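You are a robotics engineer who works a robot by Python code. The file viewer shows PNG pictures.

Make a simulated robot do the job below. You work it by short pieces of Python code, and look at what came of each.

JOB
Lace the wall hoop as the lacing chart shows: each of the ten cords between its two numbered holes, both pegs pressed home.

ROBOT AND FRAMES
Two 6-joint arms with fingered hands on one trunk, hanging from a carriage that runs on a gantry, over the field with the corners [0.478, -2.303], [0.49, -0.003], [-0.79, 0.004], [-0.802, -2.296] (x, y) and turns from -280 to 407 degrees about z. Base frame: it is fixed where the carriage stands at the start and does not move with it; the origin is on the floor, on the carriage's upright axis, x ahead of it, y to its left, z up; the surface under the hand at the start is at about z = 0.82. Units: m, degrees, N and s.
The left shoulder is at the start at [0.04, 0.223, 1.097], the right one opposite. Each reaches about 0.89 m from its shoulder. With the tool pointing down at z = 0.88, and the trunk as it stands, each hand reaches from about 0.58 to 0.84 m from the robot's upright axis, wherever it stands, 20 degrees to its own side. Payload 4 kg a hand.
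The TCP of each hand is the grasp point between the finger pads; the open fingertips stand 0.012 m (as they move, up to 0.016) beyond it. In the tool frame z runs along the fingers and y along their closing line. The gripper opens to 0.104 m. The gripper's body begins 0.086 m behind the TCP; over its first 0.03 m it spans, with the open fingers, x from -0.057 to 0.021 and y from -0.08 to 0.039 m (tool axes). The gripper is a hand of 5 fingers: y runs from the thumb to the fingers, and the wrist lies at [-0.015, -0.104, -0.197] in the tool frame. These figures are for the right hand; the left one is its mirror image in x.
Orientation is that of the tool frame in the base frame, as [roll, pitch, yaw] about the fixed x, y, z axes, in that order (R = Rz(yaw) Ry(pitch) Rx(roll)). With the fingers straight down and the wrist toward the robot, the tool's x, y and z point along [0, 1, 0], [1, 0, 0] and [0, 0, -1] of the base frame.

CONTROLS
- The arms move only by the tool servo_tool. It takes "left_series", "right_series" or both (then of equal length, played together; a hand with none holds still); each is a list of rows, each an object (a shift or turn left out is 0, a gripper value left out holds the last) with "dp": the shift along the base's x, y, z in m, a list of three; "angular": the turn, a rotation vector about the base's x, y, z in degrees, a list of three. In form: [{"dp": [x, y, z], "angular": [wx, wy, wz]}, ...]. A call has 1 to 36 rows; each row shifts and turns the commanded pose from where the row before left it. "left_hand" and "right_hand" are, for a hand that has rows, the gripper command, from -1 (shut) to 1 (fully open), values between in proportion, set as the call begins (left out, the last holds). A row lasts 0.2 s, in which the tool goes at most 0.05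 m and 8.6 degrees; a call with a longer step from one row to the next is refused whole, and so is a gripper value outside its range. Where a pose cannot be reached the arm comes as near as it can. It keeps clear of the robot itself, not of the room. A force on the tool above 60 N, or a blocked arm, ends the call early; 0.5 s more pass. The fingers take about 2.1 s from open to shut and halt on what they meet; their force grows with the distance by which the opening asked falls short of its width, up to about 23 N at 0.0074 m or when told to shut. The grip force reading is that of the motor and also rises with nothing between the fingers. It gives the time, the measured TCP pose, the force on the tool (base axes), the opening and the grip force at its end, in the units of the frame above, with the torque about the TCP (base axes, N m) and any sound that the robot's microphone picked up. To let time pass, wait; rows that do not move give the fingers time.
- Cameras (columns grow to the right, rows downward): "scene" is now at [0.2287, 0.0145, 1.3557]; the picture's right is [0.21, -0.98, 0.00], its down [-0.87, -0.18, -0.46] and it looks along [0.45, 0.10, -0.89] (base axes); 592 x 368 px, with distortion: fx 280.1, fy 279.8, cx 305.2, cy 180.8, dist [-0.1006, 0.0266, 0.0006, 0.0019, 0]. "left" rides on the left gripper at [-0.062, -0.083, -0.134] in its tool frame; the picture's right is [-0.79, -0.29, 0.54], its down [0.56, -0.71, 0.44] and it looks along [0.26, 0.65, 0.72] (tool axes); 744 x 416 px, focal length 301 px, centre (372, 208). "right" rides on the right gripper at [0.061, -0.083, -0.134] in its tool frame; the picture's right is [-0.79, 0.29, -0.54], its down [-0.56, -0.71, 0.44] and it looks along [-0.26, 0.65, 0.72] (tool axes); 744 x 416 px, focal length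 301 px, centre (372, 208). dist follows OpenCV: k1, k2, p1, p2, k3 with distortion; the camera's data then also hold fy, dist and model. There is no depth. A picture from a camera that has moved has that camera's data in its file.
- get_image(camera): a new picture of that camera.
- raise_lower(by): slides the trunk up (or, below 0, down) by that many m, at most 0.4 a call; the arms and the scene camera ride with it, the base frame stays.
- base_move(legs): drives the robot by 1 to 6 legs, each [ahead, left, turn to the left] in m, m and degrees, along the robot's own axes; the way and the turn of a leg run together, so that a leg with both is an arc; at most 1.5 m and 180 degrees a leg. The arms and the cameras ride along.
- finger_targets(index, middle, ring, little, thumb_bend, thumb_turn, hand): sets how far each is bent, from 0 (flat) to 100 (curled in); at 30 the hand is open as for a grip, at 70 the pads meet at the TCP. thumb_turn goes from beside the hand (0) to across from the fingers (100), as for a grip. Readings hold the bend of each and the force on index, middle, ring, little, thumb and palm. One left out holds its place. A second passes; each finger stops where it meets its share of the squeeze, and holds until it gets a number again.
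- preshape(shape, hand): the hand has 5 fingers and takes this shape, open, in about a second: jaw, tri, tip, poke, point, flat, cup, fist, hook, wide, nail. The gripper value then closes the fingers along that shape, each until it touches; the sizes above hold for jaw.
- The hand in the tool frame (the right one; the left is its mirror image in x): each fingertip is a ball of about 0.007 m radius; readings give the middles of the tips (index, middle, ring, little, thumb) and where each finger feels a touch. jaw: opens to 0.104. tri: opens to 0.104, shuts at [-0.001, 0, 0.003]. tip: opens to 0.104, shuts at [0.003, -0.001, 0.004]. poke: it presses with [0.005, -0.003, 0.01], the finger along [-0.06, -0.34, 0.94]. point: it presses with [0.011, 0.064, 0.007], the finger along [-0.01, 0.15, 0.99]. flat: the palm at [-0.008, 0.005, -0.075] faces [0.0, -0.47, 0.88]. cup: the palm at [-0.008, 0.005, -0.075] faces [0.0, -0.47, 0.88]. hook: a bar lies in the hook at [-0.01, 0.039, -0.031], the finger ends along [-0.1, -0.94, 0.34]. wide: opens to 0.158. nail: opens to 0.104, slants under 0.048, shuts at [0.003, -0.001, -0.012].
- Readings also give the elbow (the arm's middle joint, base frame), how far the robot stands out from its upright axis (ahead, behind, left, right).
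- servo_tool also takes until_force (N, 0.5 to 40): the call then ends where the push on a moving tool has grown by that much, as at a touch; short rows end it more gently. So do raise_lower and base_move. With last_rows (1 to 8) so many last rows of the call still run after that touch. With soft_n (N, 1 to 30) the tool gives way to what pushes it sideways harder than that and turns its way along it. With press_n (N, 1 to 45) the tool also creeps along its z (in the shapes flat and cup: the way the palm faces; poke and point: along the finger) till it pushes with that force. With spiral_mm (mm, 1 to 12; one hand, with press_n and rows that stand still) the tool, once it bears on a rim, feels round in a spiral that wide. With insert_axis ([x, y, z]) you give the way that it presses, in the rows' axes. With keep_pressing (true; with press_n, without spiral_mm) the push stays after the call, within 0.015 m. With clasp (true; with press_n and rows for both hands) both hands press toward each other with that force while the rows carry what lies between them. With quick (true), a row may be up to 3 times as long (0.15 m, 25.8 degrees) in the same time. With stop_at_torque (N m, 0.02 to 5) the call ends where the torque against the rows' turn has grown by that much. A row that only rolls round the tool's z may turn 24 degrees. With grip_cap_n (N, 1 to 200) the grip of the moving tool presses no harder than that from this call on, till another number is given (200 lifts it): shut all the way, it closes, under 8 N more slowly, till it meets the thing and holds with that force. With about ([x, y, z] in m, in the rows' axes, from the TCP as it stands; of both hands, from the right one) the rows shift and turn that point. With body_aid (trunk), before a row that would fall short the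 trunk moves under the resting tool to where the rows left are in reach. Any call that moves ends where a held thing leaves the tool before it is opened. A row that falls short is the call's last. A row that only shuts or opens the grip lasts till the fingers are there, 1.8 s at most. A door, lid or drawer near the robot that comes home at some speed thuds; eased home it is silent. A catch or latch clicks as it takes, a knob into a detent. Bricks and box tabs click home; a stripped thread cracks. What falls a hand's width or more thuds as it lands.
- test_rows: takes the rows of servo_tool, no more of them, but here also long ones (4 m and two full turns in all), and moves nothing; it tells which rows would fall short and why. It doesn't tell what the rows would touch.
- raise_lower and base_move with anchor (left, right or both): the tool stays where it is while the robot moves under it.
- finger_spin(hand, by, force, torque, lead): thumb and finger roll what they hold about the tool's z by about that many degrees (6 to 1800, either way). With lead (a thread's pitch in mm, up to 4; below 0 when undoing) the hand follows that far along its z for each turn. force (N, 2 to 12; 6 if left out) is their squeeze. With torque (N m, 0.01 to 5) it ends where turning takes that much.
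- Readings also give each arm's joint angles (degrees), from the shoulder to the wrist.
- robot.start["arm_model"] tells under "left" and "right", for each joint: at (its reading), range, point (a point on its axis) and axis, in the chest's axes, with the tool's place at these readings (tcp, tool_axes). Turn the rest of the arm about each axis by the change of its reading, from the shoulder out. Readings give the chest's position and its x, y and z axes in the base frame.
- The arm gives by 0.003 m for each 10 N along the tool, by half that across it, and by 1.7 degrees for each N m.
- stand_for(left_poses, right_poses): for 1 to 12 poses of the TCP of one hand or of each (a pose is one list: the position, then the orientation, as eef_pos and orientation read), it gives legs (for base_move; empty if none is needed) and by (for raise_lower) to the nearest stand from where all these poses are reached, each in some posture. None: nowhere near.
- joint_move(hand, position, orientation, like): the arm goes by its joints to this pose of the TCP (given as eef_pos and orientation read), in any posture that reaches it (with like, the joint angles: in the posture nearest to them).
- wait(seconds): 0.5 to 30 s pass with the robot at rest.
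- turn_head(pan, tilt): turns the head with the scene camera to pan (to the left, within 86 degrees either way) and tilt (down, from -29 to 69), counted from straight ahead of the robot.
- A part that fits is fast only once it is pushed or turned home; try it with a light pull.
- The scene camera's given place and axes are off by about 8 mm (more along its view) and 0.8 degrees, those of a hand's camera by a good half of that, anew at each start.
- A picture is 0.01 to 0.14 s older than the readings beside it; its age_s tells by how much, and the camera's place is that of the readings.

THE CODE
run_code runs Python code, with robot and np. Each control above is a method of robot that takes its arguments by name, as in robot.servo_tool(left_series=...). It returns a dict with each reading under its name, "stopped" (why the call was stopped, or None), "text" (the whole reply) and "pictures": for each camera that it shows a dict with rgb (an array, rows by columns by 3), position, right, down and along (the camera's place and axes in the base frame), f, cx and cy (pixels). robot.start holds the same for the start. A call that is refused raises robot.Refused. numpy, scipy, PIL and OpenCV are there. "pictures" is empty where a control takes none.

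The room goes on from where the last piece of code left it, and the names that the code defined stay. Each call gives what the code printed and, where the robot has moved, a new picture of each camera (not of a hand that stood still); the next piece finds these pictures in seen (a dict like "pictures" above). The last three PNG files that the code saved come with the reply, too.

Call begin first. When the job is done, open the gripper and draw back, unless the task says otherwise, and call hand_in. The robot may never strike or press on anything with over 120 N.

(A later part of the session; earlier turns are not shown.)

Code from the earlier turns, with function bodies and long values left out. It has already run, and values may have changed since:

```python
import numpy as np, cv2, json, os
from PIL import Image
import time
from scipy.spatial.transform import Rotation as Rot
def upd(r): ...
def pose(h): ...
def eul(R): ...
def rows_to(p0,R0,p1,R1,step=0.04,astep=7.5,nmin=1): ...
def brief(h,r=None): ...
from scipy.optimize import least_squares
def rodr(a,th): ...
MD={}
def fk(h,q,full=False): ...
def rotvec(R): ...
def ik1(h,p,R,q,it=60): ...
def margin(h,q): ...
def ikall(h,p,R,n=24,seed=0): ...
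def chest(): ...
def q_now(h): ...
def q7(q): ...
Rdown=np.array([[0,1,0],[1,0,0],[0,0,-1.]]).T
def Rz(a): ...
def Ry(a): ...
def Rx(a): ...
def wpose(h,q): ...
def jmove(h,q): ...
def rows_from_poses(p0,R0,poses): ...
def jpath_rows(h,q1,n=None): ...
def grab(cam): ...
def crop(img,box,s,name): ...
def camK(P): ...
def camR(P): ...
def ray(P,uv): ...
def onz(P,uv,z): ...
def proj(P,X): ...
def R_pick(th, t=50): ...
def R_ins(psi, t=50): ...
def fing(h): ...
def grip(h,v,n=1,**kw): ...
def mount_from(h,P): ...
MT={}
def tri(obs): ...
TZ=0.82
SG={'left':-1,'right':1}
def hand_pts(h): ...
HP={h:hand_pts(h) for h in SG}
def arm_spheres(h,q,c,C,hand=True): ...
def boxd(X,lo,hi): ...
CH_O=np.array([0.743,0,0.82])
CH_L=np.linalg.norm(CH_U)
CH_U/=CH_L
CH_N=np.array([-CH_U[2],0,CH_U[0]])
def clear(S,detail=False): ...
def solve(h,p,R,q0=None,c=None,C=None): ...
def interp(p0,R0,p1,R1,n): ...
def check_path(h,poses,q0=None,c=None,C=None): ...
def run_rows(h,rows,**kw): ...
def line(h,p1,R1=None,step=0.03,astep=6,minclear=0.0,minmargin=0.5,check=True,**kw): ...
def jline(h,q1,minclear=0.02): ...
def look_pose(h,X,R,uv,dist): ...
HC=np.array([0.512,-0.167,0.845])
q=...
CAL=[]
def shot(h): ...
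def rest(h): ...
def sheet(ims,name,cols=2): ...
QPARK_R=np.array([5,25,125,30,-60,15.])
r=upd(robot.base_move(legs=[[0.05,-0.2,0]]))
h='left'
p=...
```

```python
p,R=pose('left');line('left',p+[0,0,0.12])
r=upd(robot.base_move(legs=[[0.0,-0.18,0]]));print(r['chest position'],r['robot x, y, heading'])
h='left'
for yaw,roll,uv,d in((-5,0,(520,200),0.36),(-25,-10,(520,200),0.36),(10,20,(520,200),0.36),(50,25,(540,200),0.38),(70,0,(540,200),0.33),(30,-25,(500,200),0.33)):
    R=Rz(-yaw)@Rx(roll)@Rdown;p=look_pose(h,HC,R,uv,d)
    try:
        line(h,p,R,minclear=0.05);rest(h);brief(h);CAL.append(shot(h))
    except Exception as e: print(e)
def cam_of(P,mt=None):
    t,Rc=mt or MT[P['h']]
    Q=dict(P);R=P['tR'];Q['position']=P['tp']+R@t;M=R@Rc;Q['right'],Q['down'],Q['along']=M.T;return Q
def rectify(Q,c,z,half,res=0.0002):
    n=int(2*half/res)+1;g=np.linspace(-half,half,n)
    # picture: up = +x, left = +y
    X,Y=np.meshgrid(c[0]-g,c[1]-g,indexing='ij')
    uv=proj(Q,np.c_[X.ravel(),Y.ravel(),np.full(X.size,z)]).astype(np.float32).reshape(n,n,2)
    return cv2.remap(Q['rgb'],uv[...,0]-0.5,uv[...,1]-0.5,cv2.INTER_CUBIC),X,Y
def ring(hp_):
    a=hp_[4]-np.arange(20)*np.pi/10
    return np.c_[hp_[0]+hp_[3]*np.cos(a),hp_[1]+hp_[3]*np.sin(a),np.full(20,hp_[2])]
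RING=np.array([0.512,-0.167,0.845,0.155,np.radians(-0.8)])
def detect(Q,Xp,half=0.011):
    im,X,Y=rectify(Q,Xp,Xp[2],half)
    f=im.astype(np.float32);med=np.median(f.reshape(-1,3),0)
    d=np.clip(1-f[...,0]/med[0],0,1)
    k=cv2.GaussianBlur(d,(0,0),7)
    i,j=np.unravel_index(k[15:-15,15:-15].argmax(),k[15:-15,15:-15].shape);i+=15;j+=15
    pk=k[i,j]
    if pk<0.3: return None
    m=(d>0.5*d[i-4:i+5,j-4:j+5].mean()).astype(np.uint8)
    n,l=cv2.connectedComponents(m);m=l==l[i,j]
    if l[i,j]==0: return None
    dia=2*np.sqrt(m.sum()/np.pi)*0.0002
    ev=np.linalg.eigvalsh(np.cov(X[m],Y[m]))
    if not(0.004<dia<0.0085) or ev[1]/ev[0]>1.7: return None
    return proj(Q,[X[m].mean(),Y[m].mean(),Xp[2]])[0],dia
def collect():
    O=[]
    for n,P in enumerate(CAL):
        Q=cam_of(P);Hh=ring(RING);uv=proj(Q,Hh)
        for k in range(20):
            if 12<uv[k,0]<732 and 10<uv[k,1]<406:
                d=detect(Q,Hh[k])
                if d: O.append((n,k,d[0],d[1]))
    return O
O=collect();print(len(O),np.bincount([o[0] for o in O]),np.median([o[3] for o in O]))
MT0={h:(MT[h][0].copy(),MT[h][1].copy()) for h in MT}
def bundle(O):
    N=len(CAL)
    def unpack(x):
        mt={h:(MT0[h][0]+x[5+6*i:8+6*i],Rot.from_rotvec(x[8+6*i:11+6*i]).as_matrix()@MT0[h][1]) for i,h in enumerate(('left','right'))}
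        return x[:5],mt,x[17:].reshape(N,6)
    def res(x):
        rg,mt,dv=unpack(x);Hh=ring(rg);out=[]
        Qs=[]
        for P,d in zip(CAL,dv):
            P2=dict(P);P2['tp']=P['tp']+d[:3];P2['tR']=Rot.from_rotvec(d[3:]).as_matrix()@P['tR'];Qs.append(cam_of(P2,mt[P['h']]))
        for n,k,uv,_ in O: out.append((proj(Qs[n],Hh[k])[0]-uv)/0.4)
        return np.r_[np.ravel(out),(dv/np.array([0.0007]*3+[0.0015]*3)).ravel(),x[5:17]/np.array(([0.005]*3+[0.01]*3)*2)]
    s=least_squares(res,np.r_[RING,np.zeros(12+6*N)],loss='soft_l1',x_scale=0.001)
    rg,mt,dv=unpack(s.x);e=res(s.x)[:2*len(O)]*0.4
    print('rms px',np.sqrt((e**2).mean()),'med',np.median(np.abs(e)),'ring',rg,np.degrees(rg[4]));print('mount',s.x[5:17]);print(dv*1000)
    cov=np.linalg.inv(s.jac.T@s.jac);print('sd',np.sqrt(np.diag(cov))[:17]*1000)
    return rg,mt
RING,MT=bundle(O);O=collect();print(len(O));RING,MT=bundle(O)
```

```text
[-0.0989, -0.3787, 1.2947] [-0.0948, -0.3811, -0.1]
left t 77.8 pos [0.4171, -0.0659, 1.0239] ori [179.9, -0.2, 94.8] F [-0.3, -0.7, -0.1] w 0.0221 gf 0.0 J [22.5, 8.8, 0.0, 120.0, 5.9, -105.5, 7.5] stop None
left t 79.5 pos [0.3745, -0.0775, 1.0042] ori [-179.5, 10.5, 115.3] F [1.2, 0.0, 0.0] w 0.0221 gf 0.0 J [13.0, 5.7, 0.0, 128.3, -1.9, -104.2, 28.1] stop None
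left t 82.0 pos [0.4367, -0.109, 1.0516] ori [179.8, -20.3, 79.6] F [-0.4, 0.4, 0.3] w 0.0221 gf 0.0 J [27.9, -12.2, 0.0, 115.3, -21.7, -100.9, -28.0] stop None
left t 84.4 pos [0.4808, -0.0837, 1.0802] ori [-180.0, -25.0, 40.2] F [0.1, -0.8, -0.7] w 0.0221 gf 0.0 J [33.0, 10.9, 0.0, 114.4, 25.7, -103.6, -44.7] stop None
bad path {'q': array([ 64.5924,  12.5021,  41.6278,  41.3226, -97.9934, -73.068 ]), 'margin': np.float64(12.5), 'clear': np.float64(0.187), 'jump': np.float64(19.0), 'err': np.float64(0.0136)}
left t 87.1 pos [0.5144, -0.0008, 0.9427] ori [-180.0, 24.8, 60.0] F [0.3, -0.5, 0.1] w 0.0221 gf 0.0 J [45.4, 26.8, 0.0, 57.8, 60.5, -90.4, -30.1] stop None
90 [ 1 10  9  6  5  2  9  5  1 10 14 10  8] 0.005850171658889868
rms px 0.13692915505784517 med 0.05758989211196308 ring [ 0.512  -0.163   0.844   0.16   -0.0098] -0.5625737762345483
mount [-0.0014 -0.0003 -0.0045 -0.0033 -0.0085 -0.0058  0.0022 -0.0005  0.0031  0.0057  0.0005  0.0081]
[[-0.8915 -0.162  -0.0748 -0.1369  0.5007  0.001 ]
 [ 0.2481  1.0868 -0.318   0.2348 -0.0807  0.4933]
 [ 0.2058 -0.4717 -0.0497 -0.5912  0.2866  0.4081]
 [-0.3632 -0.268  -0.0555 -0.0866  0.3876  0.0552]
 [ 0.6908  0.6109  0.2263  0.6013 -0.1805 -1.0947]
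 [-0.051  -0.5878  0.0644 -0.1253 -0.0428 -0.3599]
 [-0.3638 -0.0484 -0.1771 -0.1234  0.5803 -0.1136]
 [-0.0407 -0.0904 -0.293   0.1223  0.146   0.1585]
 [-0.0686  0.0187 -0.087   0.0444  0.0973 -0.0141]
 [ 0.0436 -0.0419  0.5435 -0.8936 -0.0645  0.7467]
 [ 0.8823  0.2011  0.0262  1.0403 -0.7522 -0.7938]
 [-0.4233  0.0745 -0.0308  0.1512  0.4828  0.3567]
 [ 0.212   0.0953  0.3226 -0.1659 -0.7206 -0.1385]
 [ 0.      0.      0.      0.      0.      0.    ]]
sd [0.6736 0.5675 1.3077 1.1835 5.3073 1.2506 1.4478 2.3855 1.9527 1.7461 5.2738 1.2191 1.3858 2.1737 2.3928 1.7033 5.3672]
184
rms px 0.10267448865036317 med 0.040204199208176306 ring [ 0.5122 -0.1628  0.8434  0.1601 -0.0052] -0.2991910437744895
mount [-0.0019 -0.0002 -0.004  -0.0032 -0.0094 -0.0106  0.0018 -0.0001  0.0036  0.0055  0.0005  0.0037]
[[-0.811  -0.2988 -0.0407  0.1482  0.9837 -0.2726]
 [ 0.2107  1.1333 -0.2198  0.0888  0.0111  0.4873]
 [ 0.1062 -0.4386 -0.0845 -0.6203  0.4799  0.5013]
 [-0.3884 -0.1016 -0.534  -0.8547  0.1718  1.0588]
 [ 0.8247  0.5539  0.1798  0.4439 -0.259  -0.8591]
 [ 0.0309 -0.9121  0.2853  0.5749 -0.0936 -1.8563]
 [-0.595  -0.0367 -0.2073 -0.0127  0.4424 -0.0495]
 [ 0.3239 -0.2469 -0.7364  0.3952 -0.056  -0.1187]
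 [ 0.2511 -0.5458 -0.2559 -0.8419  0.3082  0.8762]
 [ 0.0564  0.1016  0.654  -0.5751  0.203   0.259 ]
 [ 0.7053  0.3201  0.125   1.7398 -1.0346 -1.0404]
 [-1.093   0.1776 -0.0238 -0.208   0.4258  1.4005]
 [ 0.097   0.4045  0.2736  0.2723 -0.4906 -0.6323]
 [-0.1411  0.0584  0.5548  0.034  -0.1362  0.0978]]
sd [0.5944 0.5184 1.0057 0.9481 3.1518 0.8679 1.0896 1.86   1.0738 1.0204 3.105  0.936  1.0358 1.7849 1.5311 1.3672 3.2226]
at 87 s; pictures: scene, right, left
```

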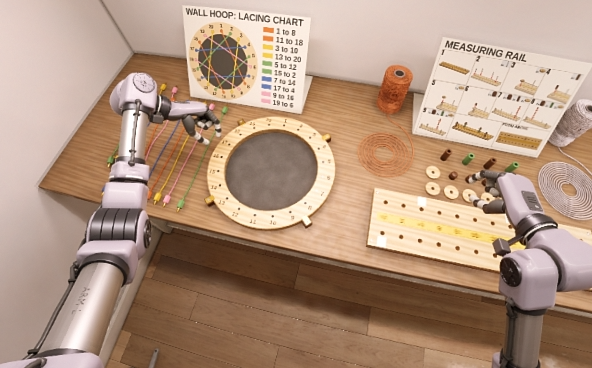

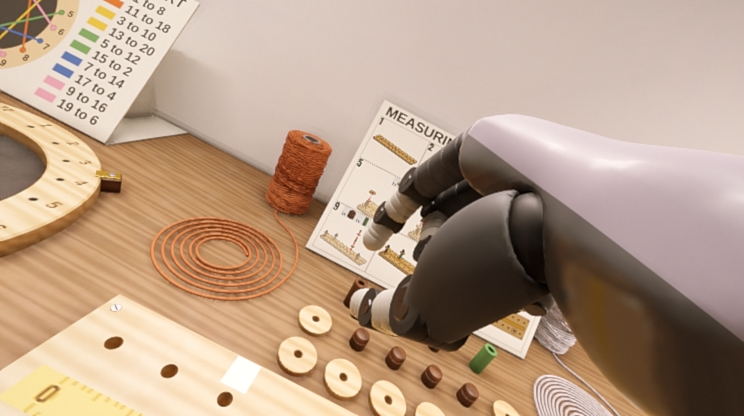

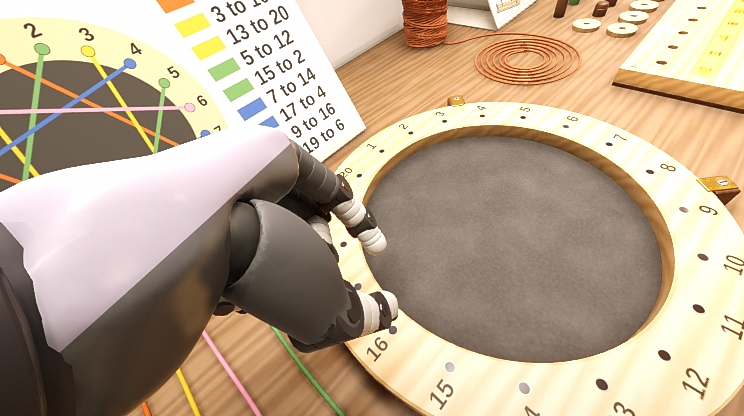

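```python
p,R=pose('left');line('left',p+[0,0,0.08])
r=upd(robot.base_move(legs=[[0.0,0.28,0]]));print(r['chest position'])
V=[]
h='left'
for X,yaw,roll,uv,d in(([0.36,0.15,0.828],0,0,(520,260),0.24),([0.37,0.27,0.828],0,0,(520,260),0.24),([0.70,0.27,0.828],0,0,(520,260),0.26),([0.70,0.14,0.828],10,0,(520,260),0.24)):
    R=Rz(-yaw)@Rx(roll)@Rdown;p=look_pose(h,X,R,uv,d)
    try:
        line(h,p,R,minclear=0.03);rest(h);brief(h);V.append(cam_of(shot(h)))
    except Exception as e: print(e)
sheet([P['rgb'] for P in V],'a.png')
```

```text
[-0.0989, -0.097, 1.295]
left t 92.8 pos [0.3621, 0.2235, 0.9146] ori [-179.9, 0.0, 90.1] F [-0.4, -0.9, 0.3] w 0.0221 gf 0.0 J [1.5, 14.1, 0.0, 122.9, 11.5, -86.8, 7.6] stop None
left t 94.5 pos [0.3711, 0.342, 0.9155] ori [-179.8, 0.0, 90.1] F [-0.4, 0.4, -0.1] w 0.0221 gf 0.0 J [-4.1, 45.0, 0.0, 114.9, 35.1, -68.2, 18.7] stop None
bad path {'q': array([ 63.1788,  13.4942,  28.2748,  14.3696, -56.3969, -15.5814]), 'margin': np.float64(26.3), 'clear': np.float64(0.11), 'jump': np.float64(21.5), 'err': np.float64(0.0521)}
bad path {'q': array([ 66.5389,   4.3208,  19.5688,  11.1571, -50.5226, -17.5283]), 'margin': np.float64(17.6), 'clear': np.float64(0.083), 'jump': np.float64(25.0), 'err': np.float64(0.0552)}
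at 94 s; pictures: scene, right, left, a.png
```

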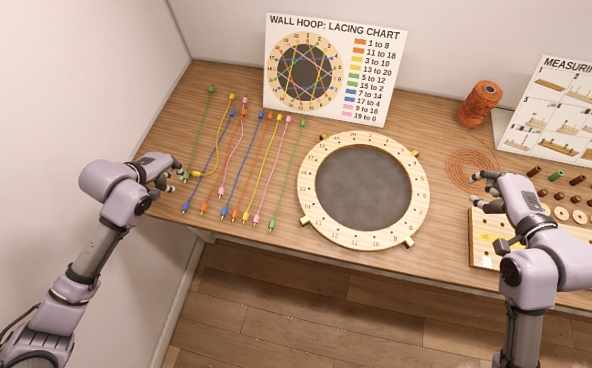

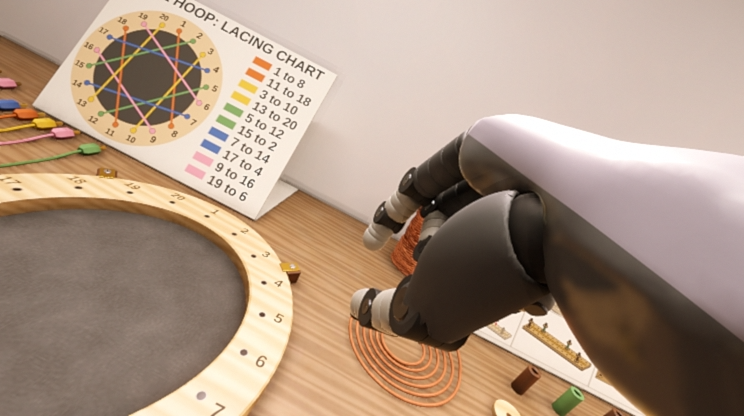

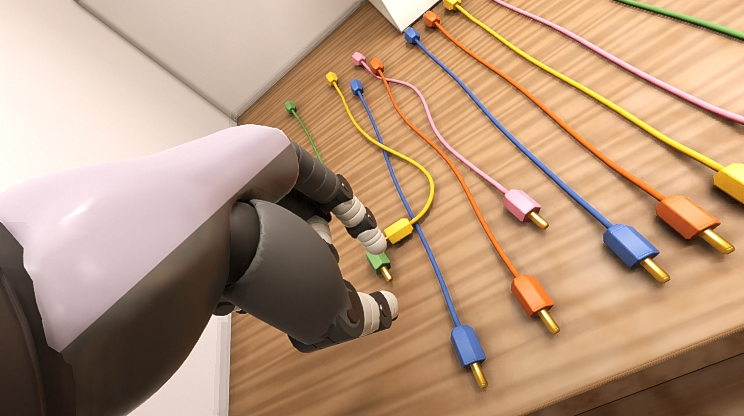

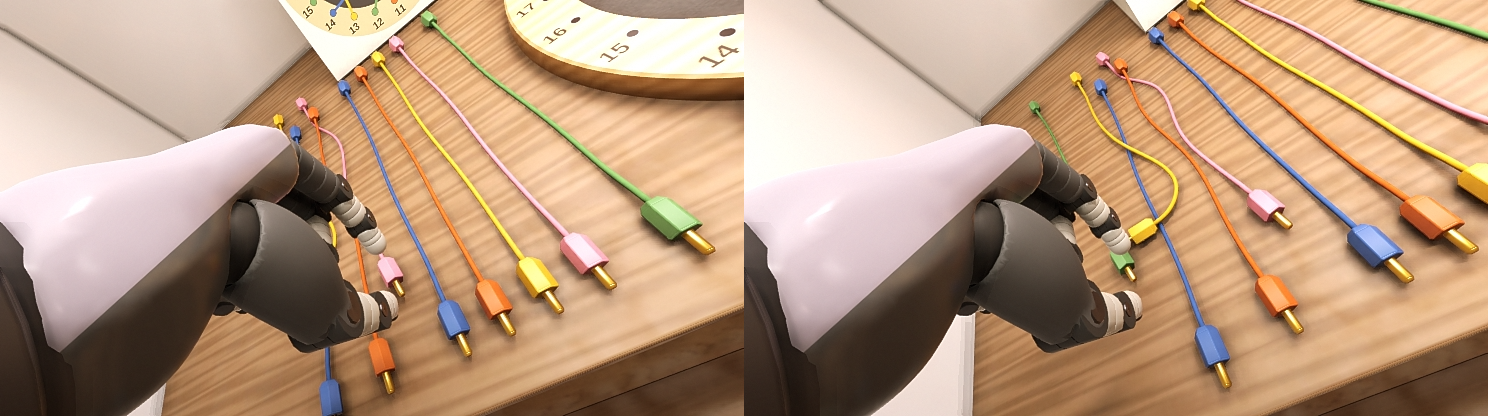

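```python
print(clear(arm_spheres('left',q_now('left'),*chest()),True))
def rect_img(Q,c,z,half,res,grid=0.01):
    im,X,Y=rectify(Q,c,z,half,res);im=im.copy()
    for v in np.arange(np.ceil((c[0]-half)/grid),np.floor((c[0]+half)/grid)+1)*grid:
        i=int(round((c[0]+half-v)/res));cv2.line(im,(0,i),(12,i),(0,0,0),1);cv2.putText(im,'%.0f'%(v*1000),(14,i+4),0,0.4,(0,0,0),1)
    for v in np.arange(np.ceil((c[1]-half)/grid),np.floor((c[1]+half)/grid)+1)*grid:
        j=int(round((c[1]+half-v)/res));cv2.line(im,(j,0),(j,12),(0,0,0),1);cv2.putText(im,'%.0f'%(v*1000),(j-12,26),0,0.4,(0,0,0),1)
    return im
sheet([rect_img(Q,[0.36,0.19],0.827,0.055,0.00015) for Q in V],'a.png')
crop(V[1]['rgb'],(440,170,744,400),5,'b.png')
```

```text
{'table': (0.109, 25), 'lwall': (0.135, 5), 'bwall': (0.518, 26), 'chart': (0.371, 26), 'spool': (0.847, 18), 'card': (0.899, 18), 'rail': (0.771, 18)}
at 94 s; pictures: a.png, b.png
```

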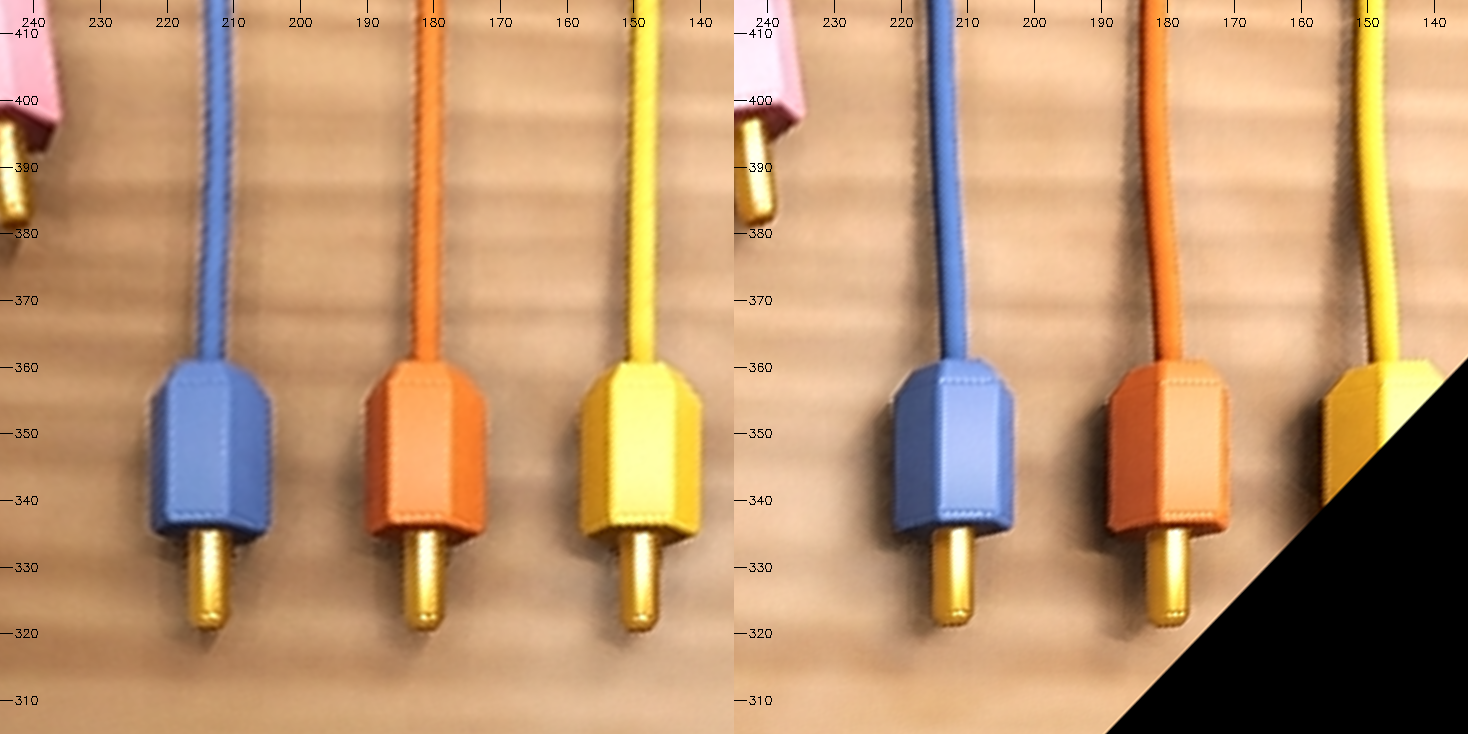

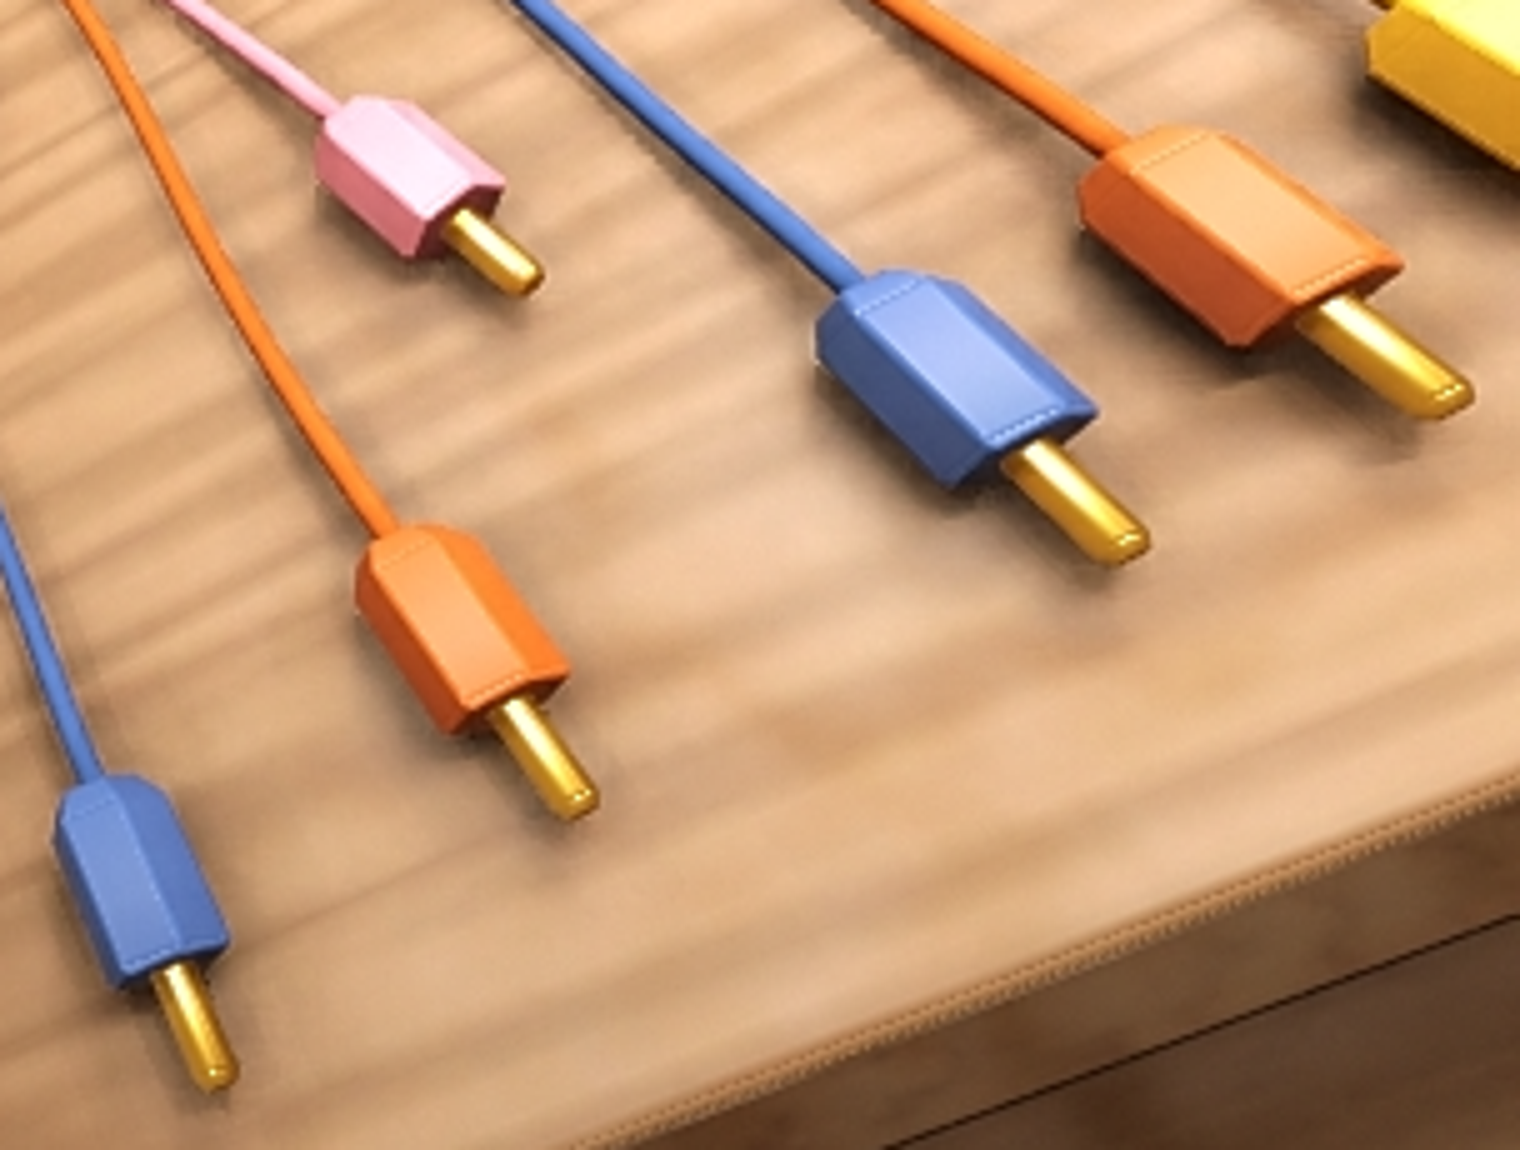

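```python
def plan_view(h,X,campos,uv,q0=None,c=None,C=None,wq=0.0004,wp=1.0,minclear=0.05,other=None):
    if c is None: c,C=chest()
    q0=q_now(h) if q0 is None else np.array(q0,float);t,Rc=MT[h];g=MD[h]['rng']
    v=np.array([(uv[0]-372)/300.7,(uv[1]-208)/300.7,1]);v/=np.linalg.norm(v)
    def res(q):
        p,R=fk(h,q);p=c+C@p;R=C@R;o=p+R@t;d=np.array(X)-o;d/=np.linalg.norm(d)
        S=arm_spheres(h,q,c,C);ex=[10*max(0,minclear-clear(S))]
        if other is not None: ex.append(10*max(0,0.04-sdist(S,other)))
        return np.r_[wp*(o-campos),1.0*(d-R@Rc@v),wq*(q-q0),ex]
    s=least_squares(res,np.clip(q0,g[:,0]+6,g[:,1]-6),bounds=(g[:,0]+5,g[:,1]-5),x_scale=30)
    return s.x,s.fun
def sdist(A,B):
    return (np.linalg.norm(A[:,None,:3]-B[None,:,:3],axis=2)-A[:,None,3]-B[None,:,3]).min()
def spheres_now(h): return arm_spheres(h,q_now(h),*chest())
p,R=pose('left');line('left',p+[0.03,-0.03,0.12])
RL=Rz(-60)@Rdown;pL=np.array([0.52,0.08,1.12])
line('left',pL,RL);brief('left')
X=pL+RL@[0,0,-0.05]
q,f=plan_view('right',X,X+RL@[0,0.28,0.0],(200,200),other=spheres_now('left'));print(q,f,wpose('right',q)[0])
q2,f=plan_view('right',X,X+RL@[-0.28,0.05,0.0],(200,200),other=spheres_now('left'));print(q2,f,wpose('right',q2)[0])
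```

```text
Traceback (most recent call last):
  File "code22", line 18, in <module>
    line('left',pL,RL);brief('left')
    ~~~~^^^^^^^^^^^^^^
  File "code16", line 56, in line
    if ck['err']>1e-3 or ck['margin']<minmargin or ck['clear']<minclear or ck['jump']>30: raise Exception('bad path %s'%ck)
                                                                                          ^^^^^^^^^^^^^^^^^^^^^^^^^^^^^^^^^
Exception: bad path {'q': array([  53.9377,   -0.0383,   87.6255,   35.4538, -116.0349,  -36.858 ]), 'margin': np.float64(-1.0), 'clear': np.float64(0.17), 'jump': np.float64(6.5), 'err': np.float64(0.0)}
at 96 s; pictures: scene, left
```

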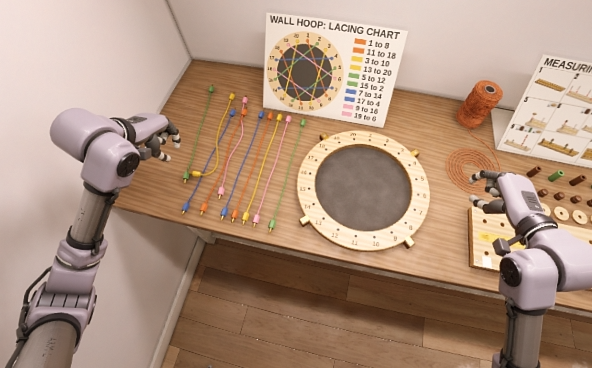

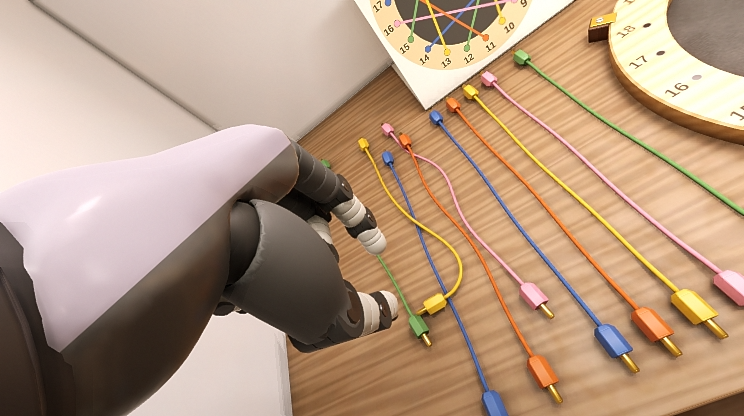

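```python
RL=Rz(-65)@Ry(-20)@Rdown;pL=np.array([0.50,0.06,1.06])
line('left',pL,RL);brief('left')
X=pL+RL@[0,0,-0.05]
q,f=plan_view('right',X,X+RL@[0,0.28,0.03],(200,200),other=spheres_now('left'));print(q,f,wpose('right',q)[0])
if np.abs(f[3:6]).max()<0.15:
    jline('right',q);rest('right');HV=cam_of(shot('right'));HV['L']=pose('left')
```

```text
left t 98.8 pos [0.4998, 0.0595, 1.0599] ori [159.7, -0.2, 24.9] F [-0.2, -1.1, -0.4] w 0.0221 gf 0.1 J [37.4, 8.6, 0.0, 98.3, 59.0, -97.0, -39.3] stop None
[  63.8927   -6.6195   37.493    59.649  -110.       51.9712] [-0.0187 -0.0025  0.0014 -0.0019 -0.0007  0.0003  0.0235 -0.0126 -0.035   0.012  -0.0199  0.0148  0.      0.    ] [ 0.493  -0.0859  1.0726]
at 105 s; pictures: scene, right, left
```

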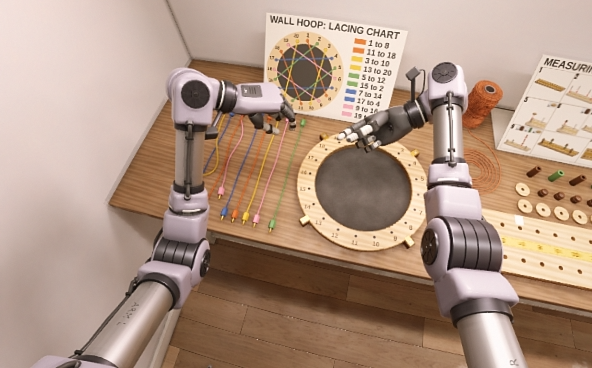

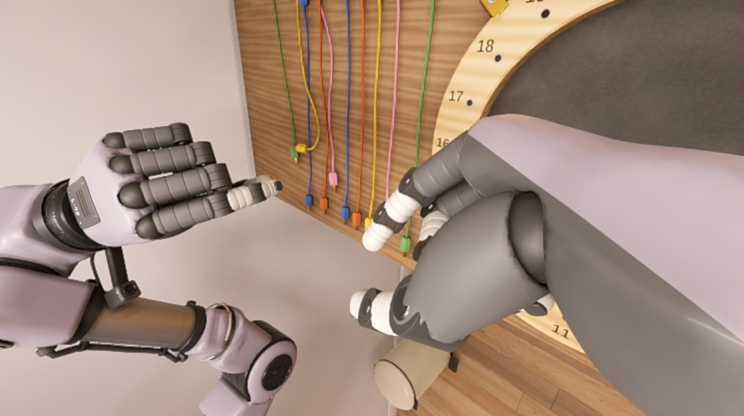

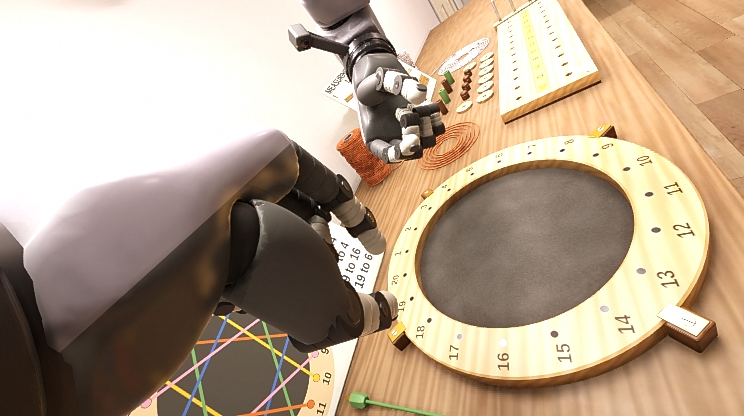

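```python
def rect_plane(Q,o,eu,ev,ur,vr,res=0.0003,grid=0.01,lab=True):
    U,Vv=np.meshgrid(np.arange(ur[0],ur[1],res),np.arange(vr[0],vr[1],res))
    X=np.array(o)+U.reshape(-1,1)*np.array(eu)+Vv.reshape(-1,1)*np.array(ev)
    uv=proj(Q,X).astype(np.float32).reshape(*U.shape,2)
    im=cv2.remap(Q['rgb'],uv[...,0]-0.5,uv[...,1]-0.5,cv2.INTER_CUBIC)
    if lab:
        for u in np.arange(np.ceil(ur[0]/grid),np.floor(ur[1]/grid)+1)*grid:
            j=int(round((u-ur[0])/res));cv2.putText(im,'%.0f'%(u*1000),(j-8,12),0,0.35,(0,0,255),1)
            for v in np.arange(np.ceil(vr[0]/grid),np.floor(vr[1]/grid)+1)*grid:
                i=int(round((v-vr[0])/res));cv2.circle(im,(j,i),1,(255,0,0) if abs(u)<1e-6 or abs(v)<1e-6 else (0,0,255),-1)
                if j<grid/res: cv2.putText(im,'%.0f'%(v*1000),(2,i+4),0,0.35,(0,0,255),1)
    return im
p,R=HV['L']
sheet([rect_plane(HV,p+R[:,1]*y,R[:,0],R[:,2],(-0.1,0.1),(-0.2,0.03),0.00028) for y in(0.015,-0.083)],'a.png')
print(R.T@(HV['position']-p))
```

```text
[-0.0183  0.2754 -0.0215]
at 105 s; pictures: a.png
```

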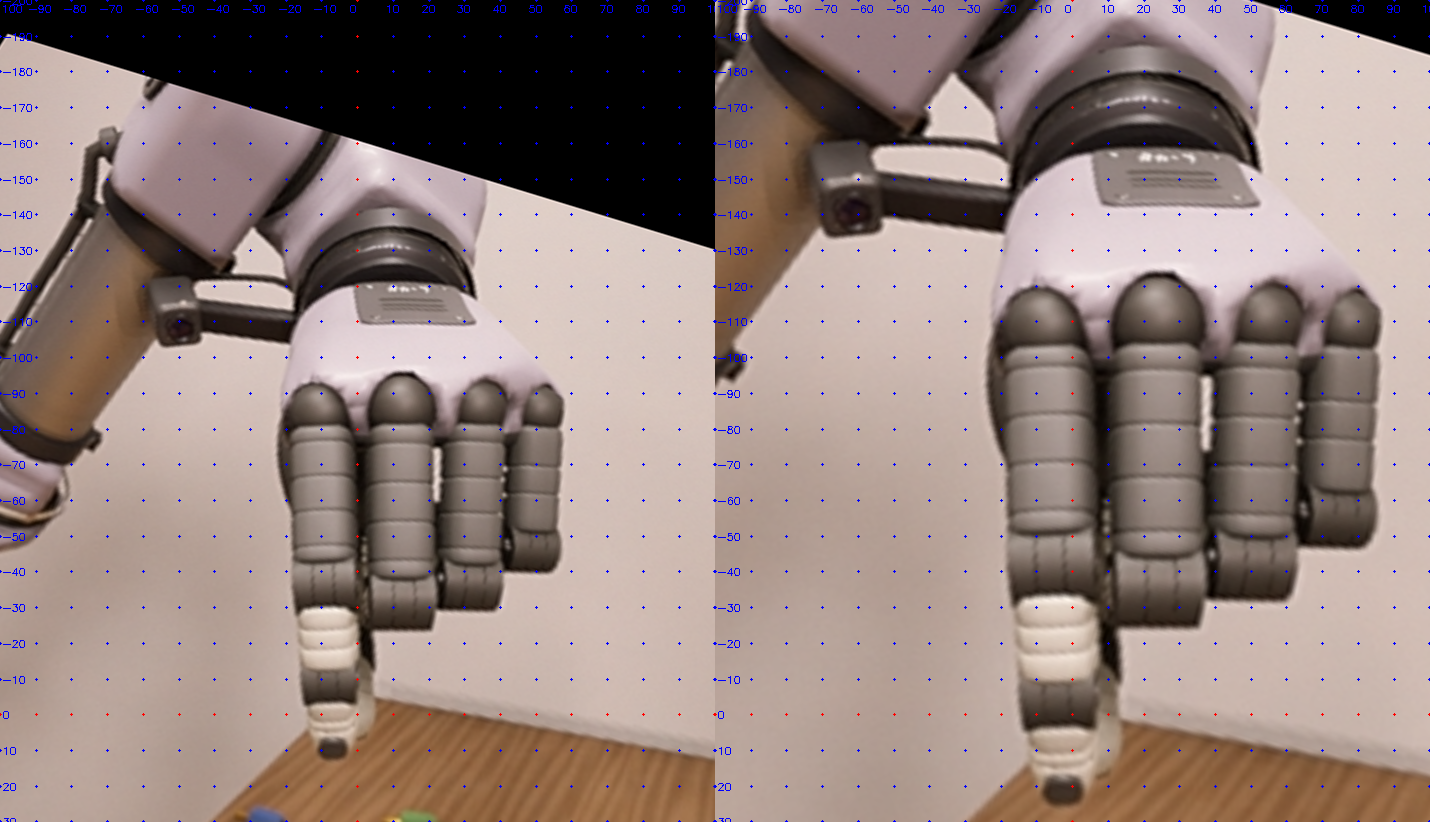

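```python
for hh in HP:
    s=SG[hh]
    L=np.array([(0.063,-0.087,-0.143,0.016),(0.035,-0.085,-0.143,0.010),(-0.012,-0.045,-0.115,0.035),(-0.015,-0.005,-0.08,0.035),(-0.045,0.015,-0.08,0.014),(-0.05,0.028,-0.047,0.008),(-0.032,0.03,-0.037,0.009),(-0.012,0.032,-0.032,0.009),(0.01,0.035,-0.035,0.01),(0.0,-0.04,-0.045,0.016),(-0.015,-0.075,-0.16,0.04)])
    L[:,0]*=s;HP[hh]=L
jline('right',[25,25,110,40,-85,20]);jline('right',QPARK_R)
def Rpick(h,th,t=54):
    t=np.radians(t);z=np.array([np.sin(t),0,-np.cos(t)]);y=np.array([0,SG[h],0.])
    return Rz(th)@np.array([np.cross(y,z),y,z]).T
def Rins(h,lam,t=36):
    t=np.radians(t);z=np.array([-np.sin(t),0,-np.cos(t)]);y=np.array([0,SG[h],0.])
    return Rz(lam)@np.array([np.cross(y,z),y,z]).T
QN=np.array([35,25,95,30,-70,0.])
def eval_base(b,tasks,seeds=None):
    c=np.array([b[0],b[1],b[3]]);C=Rz(b[2]);out=[]
    for i,(h,p,R) in enumerate(tasks):
        q,e=ik1(h,C.T@(np.array(p)-c),C.T@R,QN if seeds is None else seeds[i],it=30)
        out.append((q,e,margin(h,q),clear(arm_spheres(h,q,c,C,hand=False))))
    return out
def score(out):
    return min(-100 if e>1e-3 else min(m,q[2]-25,abs(q[4])-12 if q[4]<0 else -50,cl*400,35) for q,e,m,cl in out)
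def best_base(tasks,xs=(-0.2,-0.1,0,0.1),ys=(0,-0.15,-0.3,-0.45),hs=(-30,0,30),zs=(1.1,1.2,1.3),top=4):
    L=[]
    for x in xs:
        for y in ys:
            for hd in hs:
                for z in zs:
                    o=eval_base((x,y,hd,z),tasks);L.append((score(o),(x,y,hd,z),o))
    L.sort(key=lambda a:-a[0])
    for s,b,o in L[:top]: print(round(s,1),b,[np.round(a[0]).astype(int).tolist() for a in o],[round(a[3],3) for a in o])
    return L
t0=time.time()
for p in([0.715,0.17,0.83],[0.78,0.33,0.83]):
    print(p);best_base([('left',p,Rpick('left',0))])
HOLES=ring(RING)
print('ins18');best_base([('left',HOLES[17]+[0,0,0.013],Rins('left',75))])
print('ins11');best_base([('left',HOLES[10]+[0,0,0.013],Rins('left',165))])
print(time.time()-t0)
```

```text
[0.715, 0.17, 0.83]
26.9 (0.1, -0.3, 0, 1.2) [[22, 43, 73, 92, -65, -129]] [np.float64(0.067)]
26.9 (0.1, -0.15, 0, 1.3) [[15, 22, 80, 72, -57, -126]] [np.float64(0.067)]
26.9 (-0.1, -0.15, -30, 1.2) [[12, 59, 63, 107, -43, -126]] [np.float64(0.067)]
26.9 (0, -0.15, 0, 1.2) [[36, 19, 68, 64, -65, -122]] [np.float64(0.067)]
[0.78, 0.33, 0.83]
26.9 (0.1, 0, 0, 1.3) [[31, 19, 58, 73, -58, -136]] [np.float64(0.067)]
23.8 (0, 0, -30, 1.3) [[13, 52, 49, 116, -45, -147]] [np.float64(0.067)]
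23.0 (0, 0, 0, 1.1) [[55, 18, 52, 60, -70, -122]] [np.float64(0.058)]
22.0 (0.1, 0, 0, 1.2) [[28, 23, 78, 67, -65, -117]] [np.float64(0.055)]
ins18
35 (-0.1, 0, -30, 1.3) [[21, 19, 78, 42, -56, 18]] [np.float64(0.107)]
35 (-0.1, -0.15, -30, 1.2) [[9, 49, 94, 69, -55, 26]] [np.float64(0.104)]
35 (-0.1, -0.15, -30, 1.3) [[11, 40, 80, 68, -51, 11]] [np.float64(0.107)]
35 (-0.1, -0.3, -30, 1.3) [[7, 55, 64, 99, -51, -13]] [np.float64(0.107)]
ins11
30.0 (-0.2, -0.45, -30, 1.3) [[-29, 32, 114, -22, -77, 140]] [np.float64(0.116)]
22.0 (-0.2, -0.3, -30, 1.3) [[-10, -1, 107, -47, -77, 120]] [np.float64(0.116)]
21.4 (-0.2, -0.3, -30, 1.2) [[-4, -2, 121, -46, -91, 105]] [np.float64(0.116)]
20.1 (-0.1, -0.45, -30, 1.3) [[-45, 25, 124, -33, -75, 145]] [np.float64(0.116)]
6.8558807373046875
at 111 s; pictures: scene, right
```

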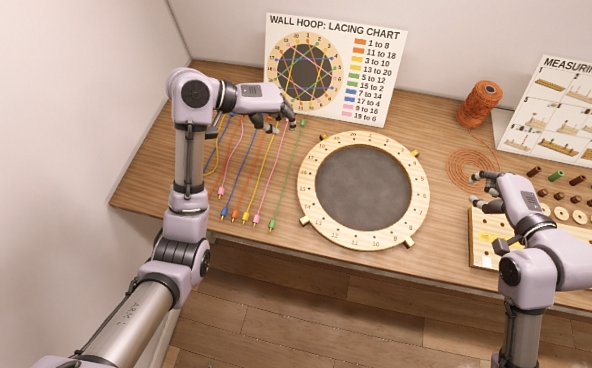

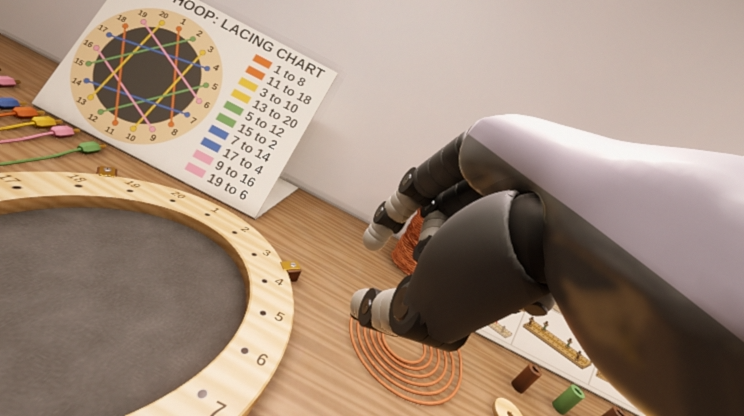

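```python
def base_now():
    c,C=chest();return np.array([c[0],c[1],np.degrees(np.arctan2(C[1,0],C[0,0])),c[2]])
def base_leg(b0,b1):
    # one arc leg from b0 to b1 (x,y,heading)
    d=Rz(-b0[2])[:2,:2]@(np.array(b1[:2])-b0[:2]);a=np.radians(b1[2]-b0[2])
    return d,a
def base_to(b,anchor=None):
    kw={'anchor':anchor} if anchor else {}
    b0=base_now();r=None
    if len(b)>3 and b[3]-b0[3]>0.01: r=upd(robot.raise_lower(by=float(b[3]-b0[3]),**kw))
    d,a=base_leg(b0,b)
    if np.linalg.norm(d)>0.01 or abs(a)>0.02:
        if abs(a)>0.02:
            Vm=np.array([[np.sin(a),-(1-np.cos(a))],[1-np.cos(a),np.sin(a)]])/a;d=np.linalg.solve(Vm,d)
        r=upd(robot.base_move(legs=[[float(d[0]),float(d[1]),float(np.degrees(a))]],**kw))
        if r['stopped']: print('BASE STOP',r['stopped'])
    if len(b)>3 and b[3]-b0[3]<-0.01: r=upd(robot.raise_lower(by=float(b[3]-base_now()[3]),**kw))
    print('base',base_now());return r
jline('right',[-5,20,135,20,-50,10]);print(clear(spheres_now('right'),True))
base_to([0.05,-0.08,0,1.295])
V=[];h='left'
for X,yaw,uv,d in(([0.72,0.28,0.828],0,(500,280),0.25),([0.72,0.15,0.828],0,(500,280),0.25)):
    R=Rz(-yaw)@Rdown;p=look_pose(h,X,R,uv,d);print(p)
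    try:
        line(h,p,R,minclear=0.02);rest(h);brief(h);V.append(cam_of(shot(h)))
    except Exception as e: print(e)
sheet([rect_img(V[0],[0.74,0.29],0.8285,0.075,0.0002),rect_img(V[1],[0.72,0.14],0.8285,0.075,0.0002)],'a.png')
```

```text
{'table': (0.229, 27), 'lwall': (0.83, 0), 'bwall': (0.509, 25), 'chart': (0.434, 26), 'spool': (0.365, 24), 'card': (0.307, 23), 'rail': (0.206, 27)}
base [ 0.0502 -0.081   0.0229  1.2955]
[0.7229 0.3332 0.9264]
left t 117.1 pos [0.7218, 0.3338, 0.9271] ori [179.9, -0.2, 89.8] F [0.3, 0.5, 0.6] w 0.0221 gf 0.0 J [39.6, 17.1, 0.0, 67.7, 18.0, -71.2, -7.0] stop None
[0.7229 0.2032 0.9264]
left t 119.1 pos [0.7238, 0.2033, 0.9252] ori [180.0, 0.2, 90.2] F [0.4, -0.6, -0.3] w 0.0221 gf 0.2 J [36.9, 1.7, 0.0, 74.8, 1.8, -74.8, -0.2] stop None
at 119 s; pictures: scene, right, left, a.png
```

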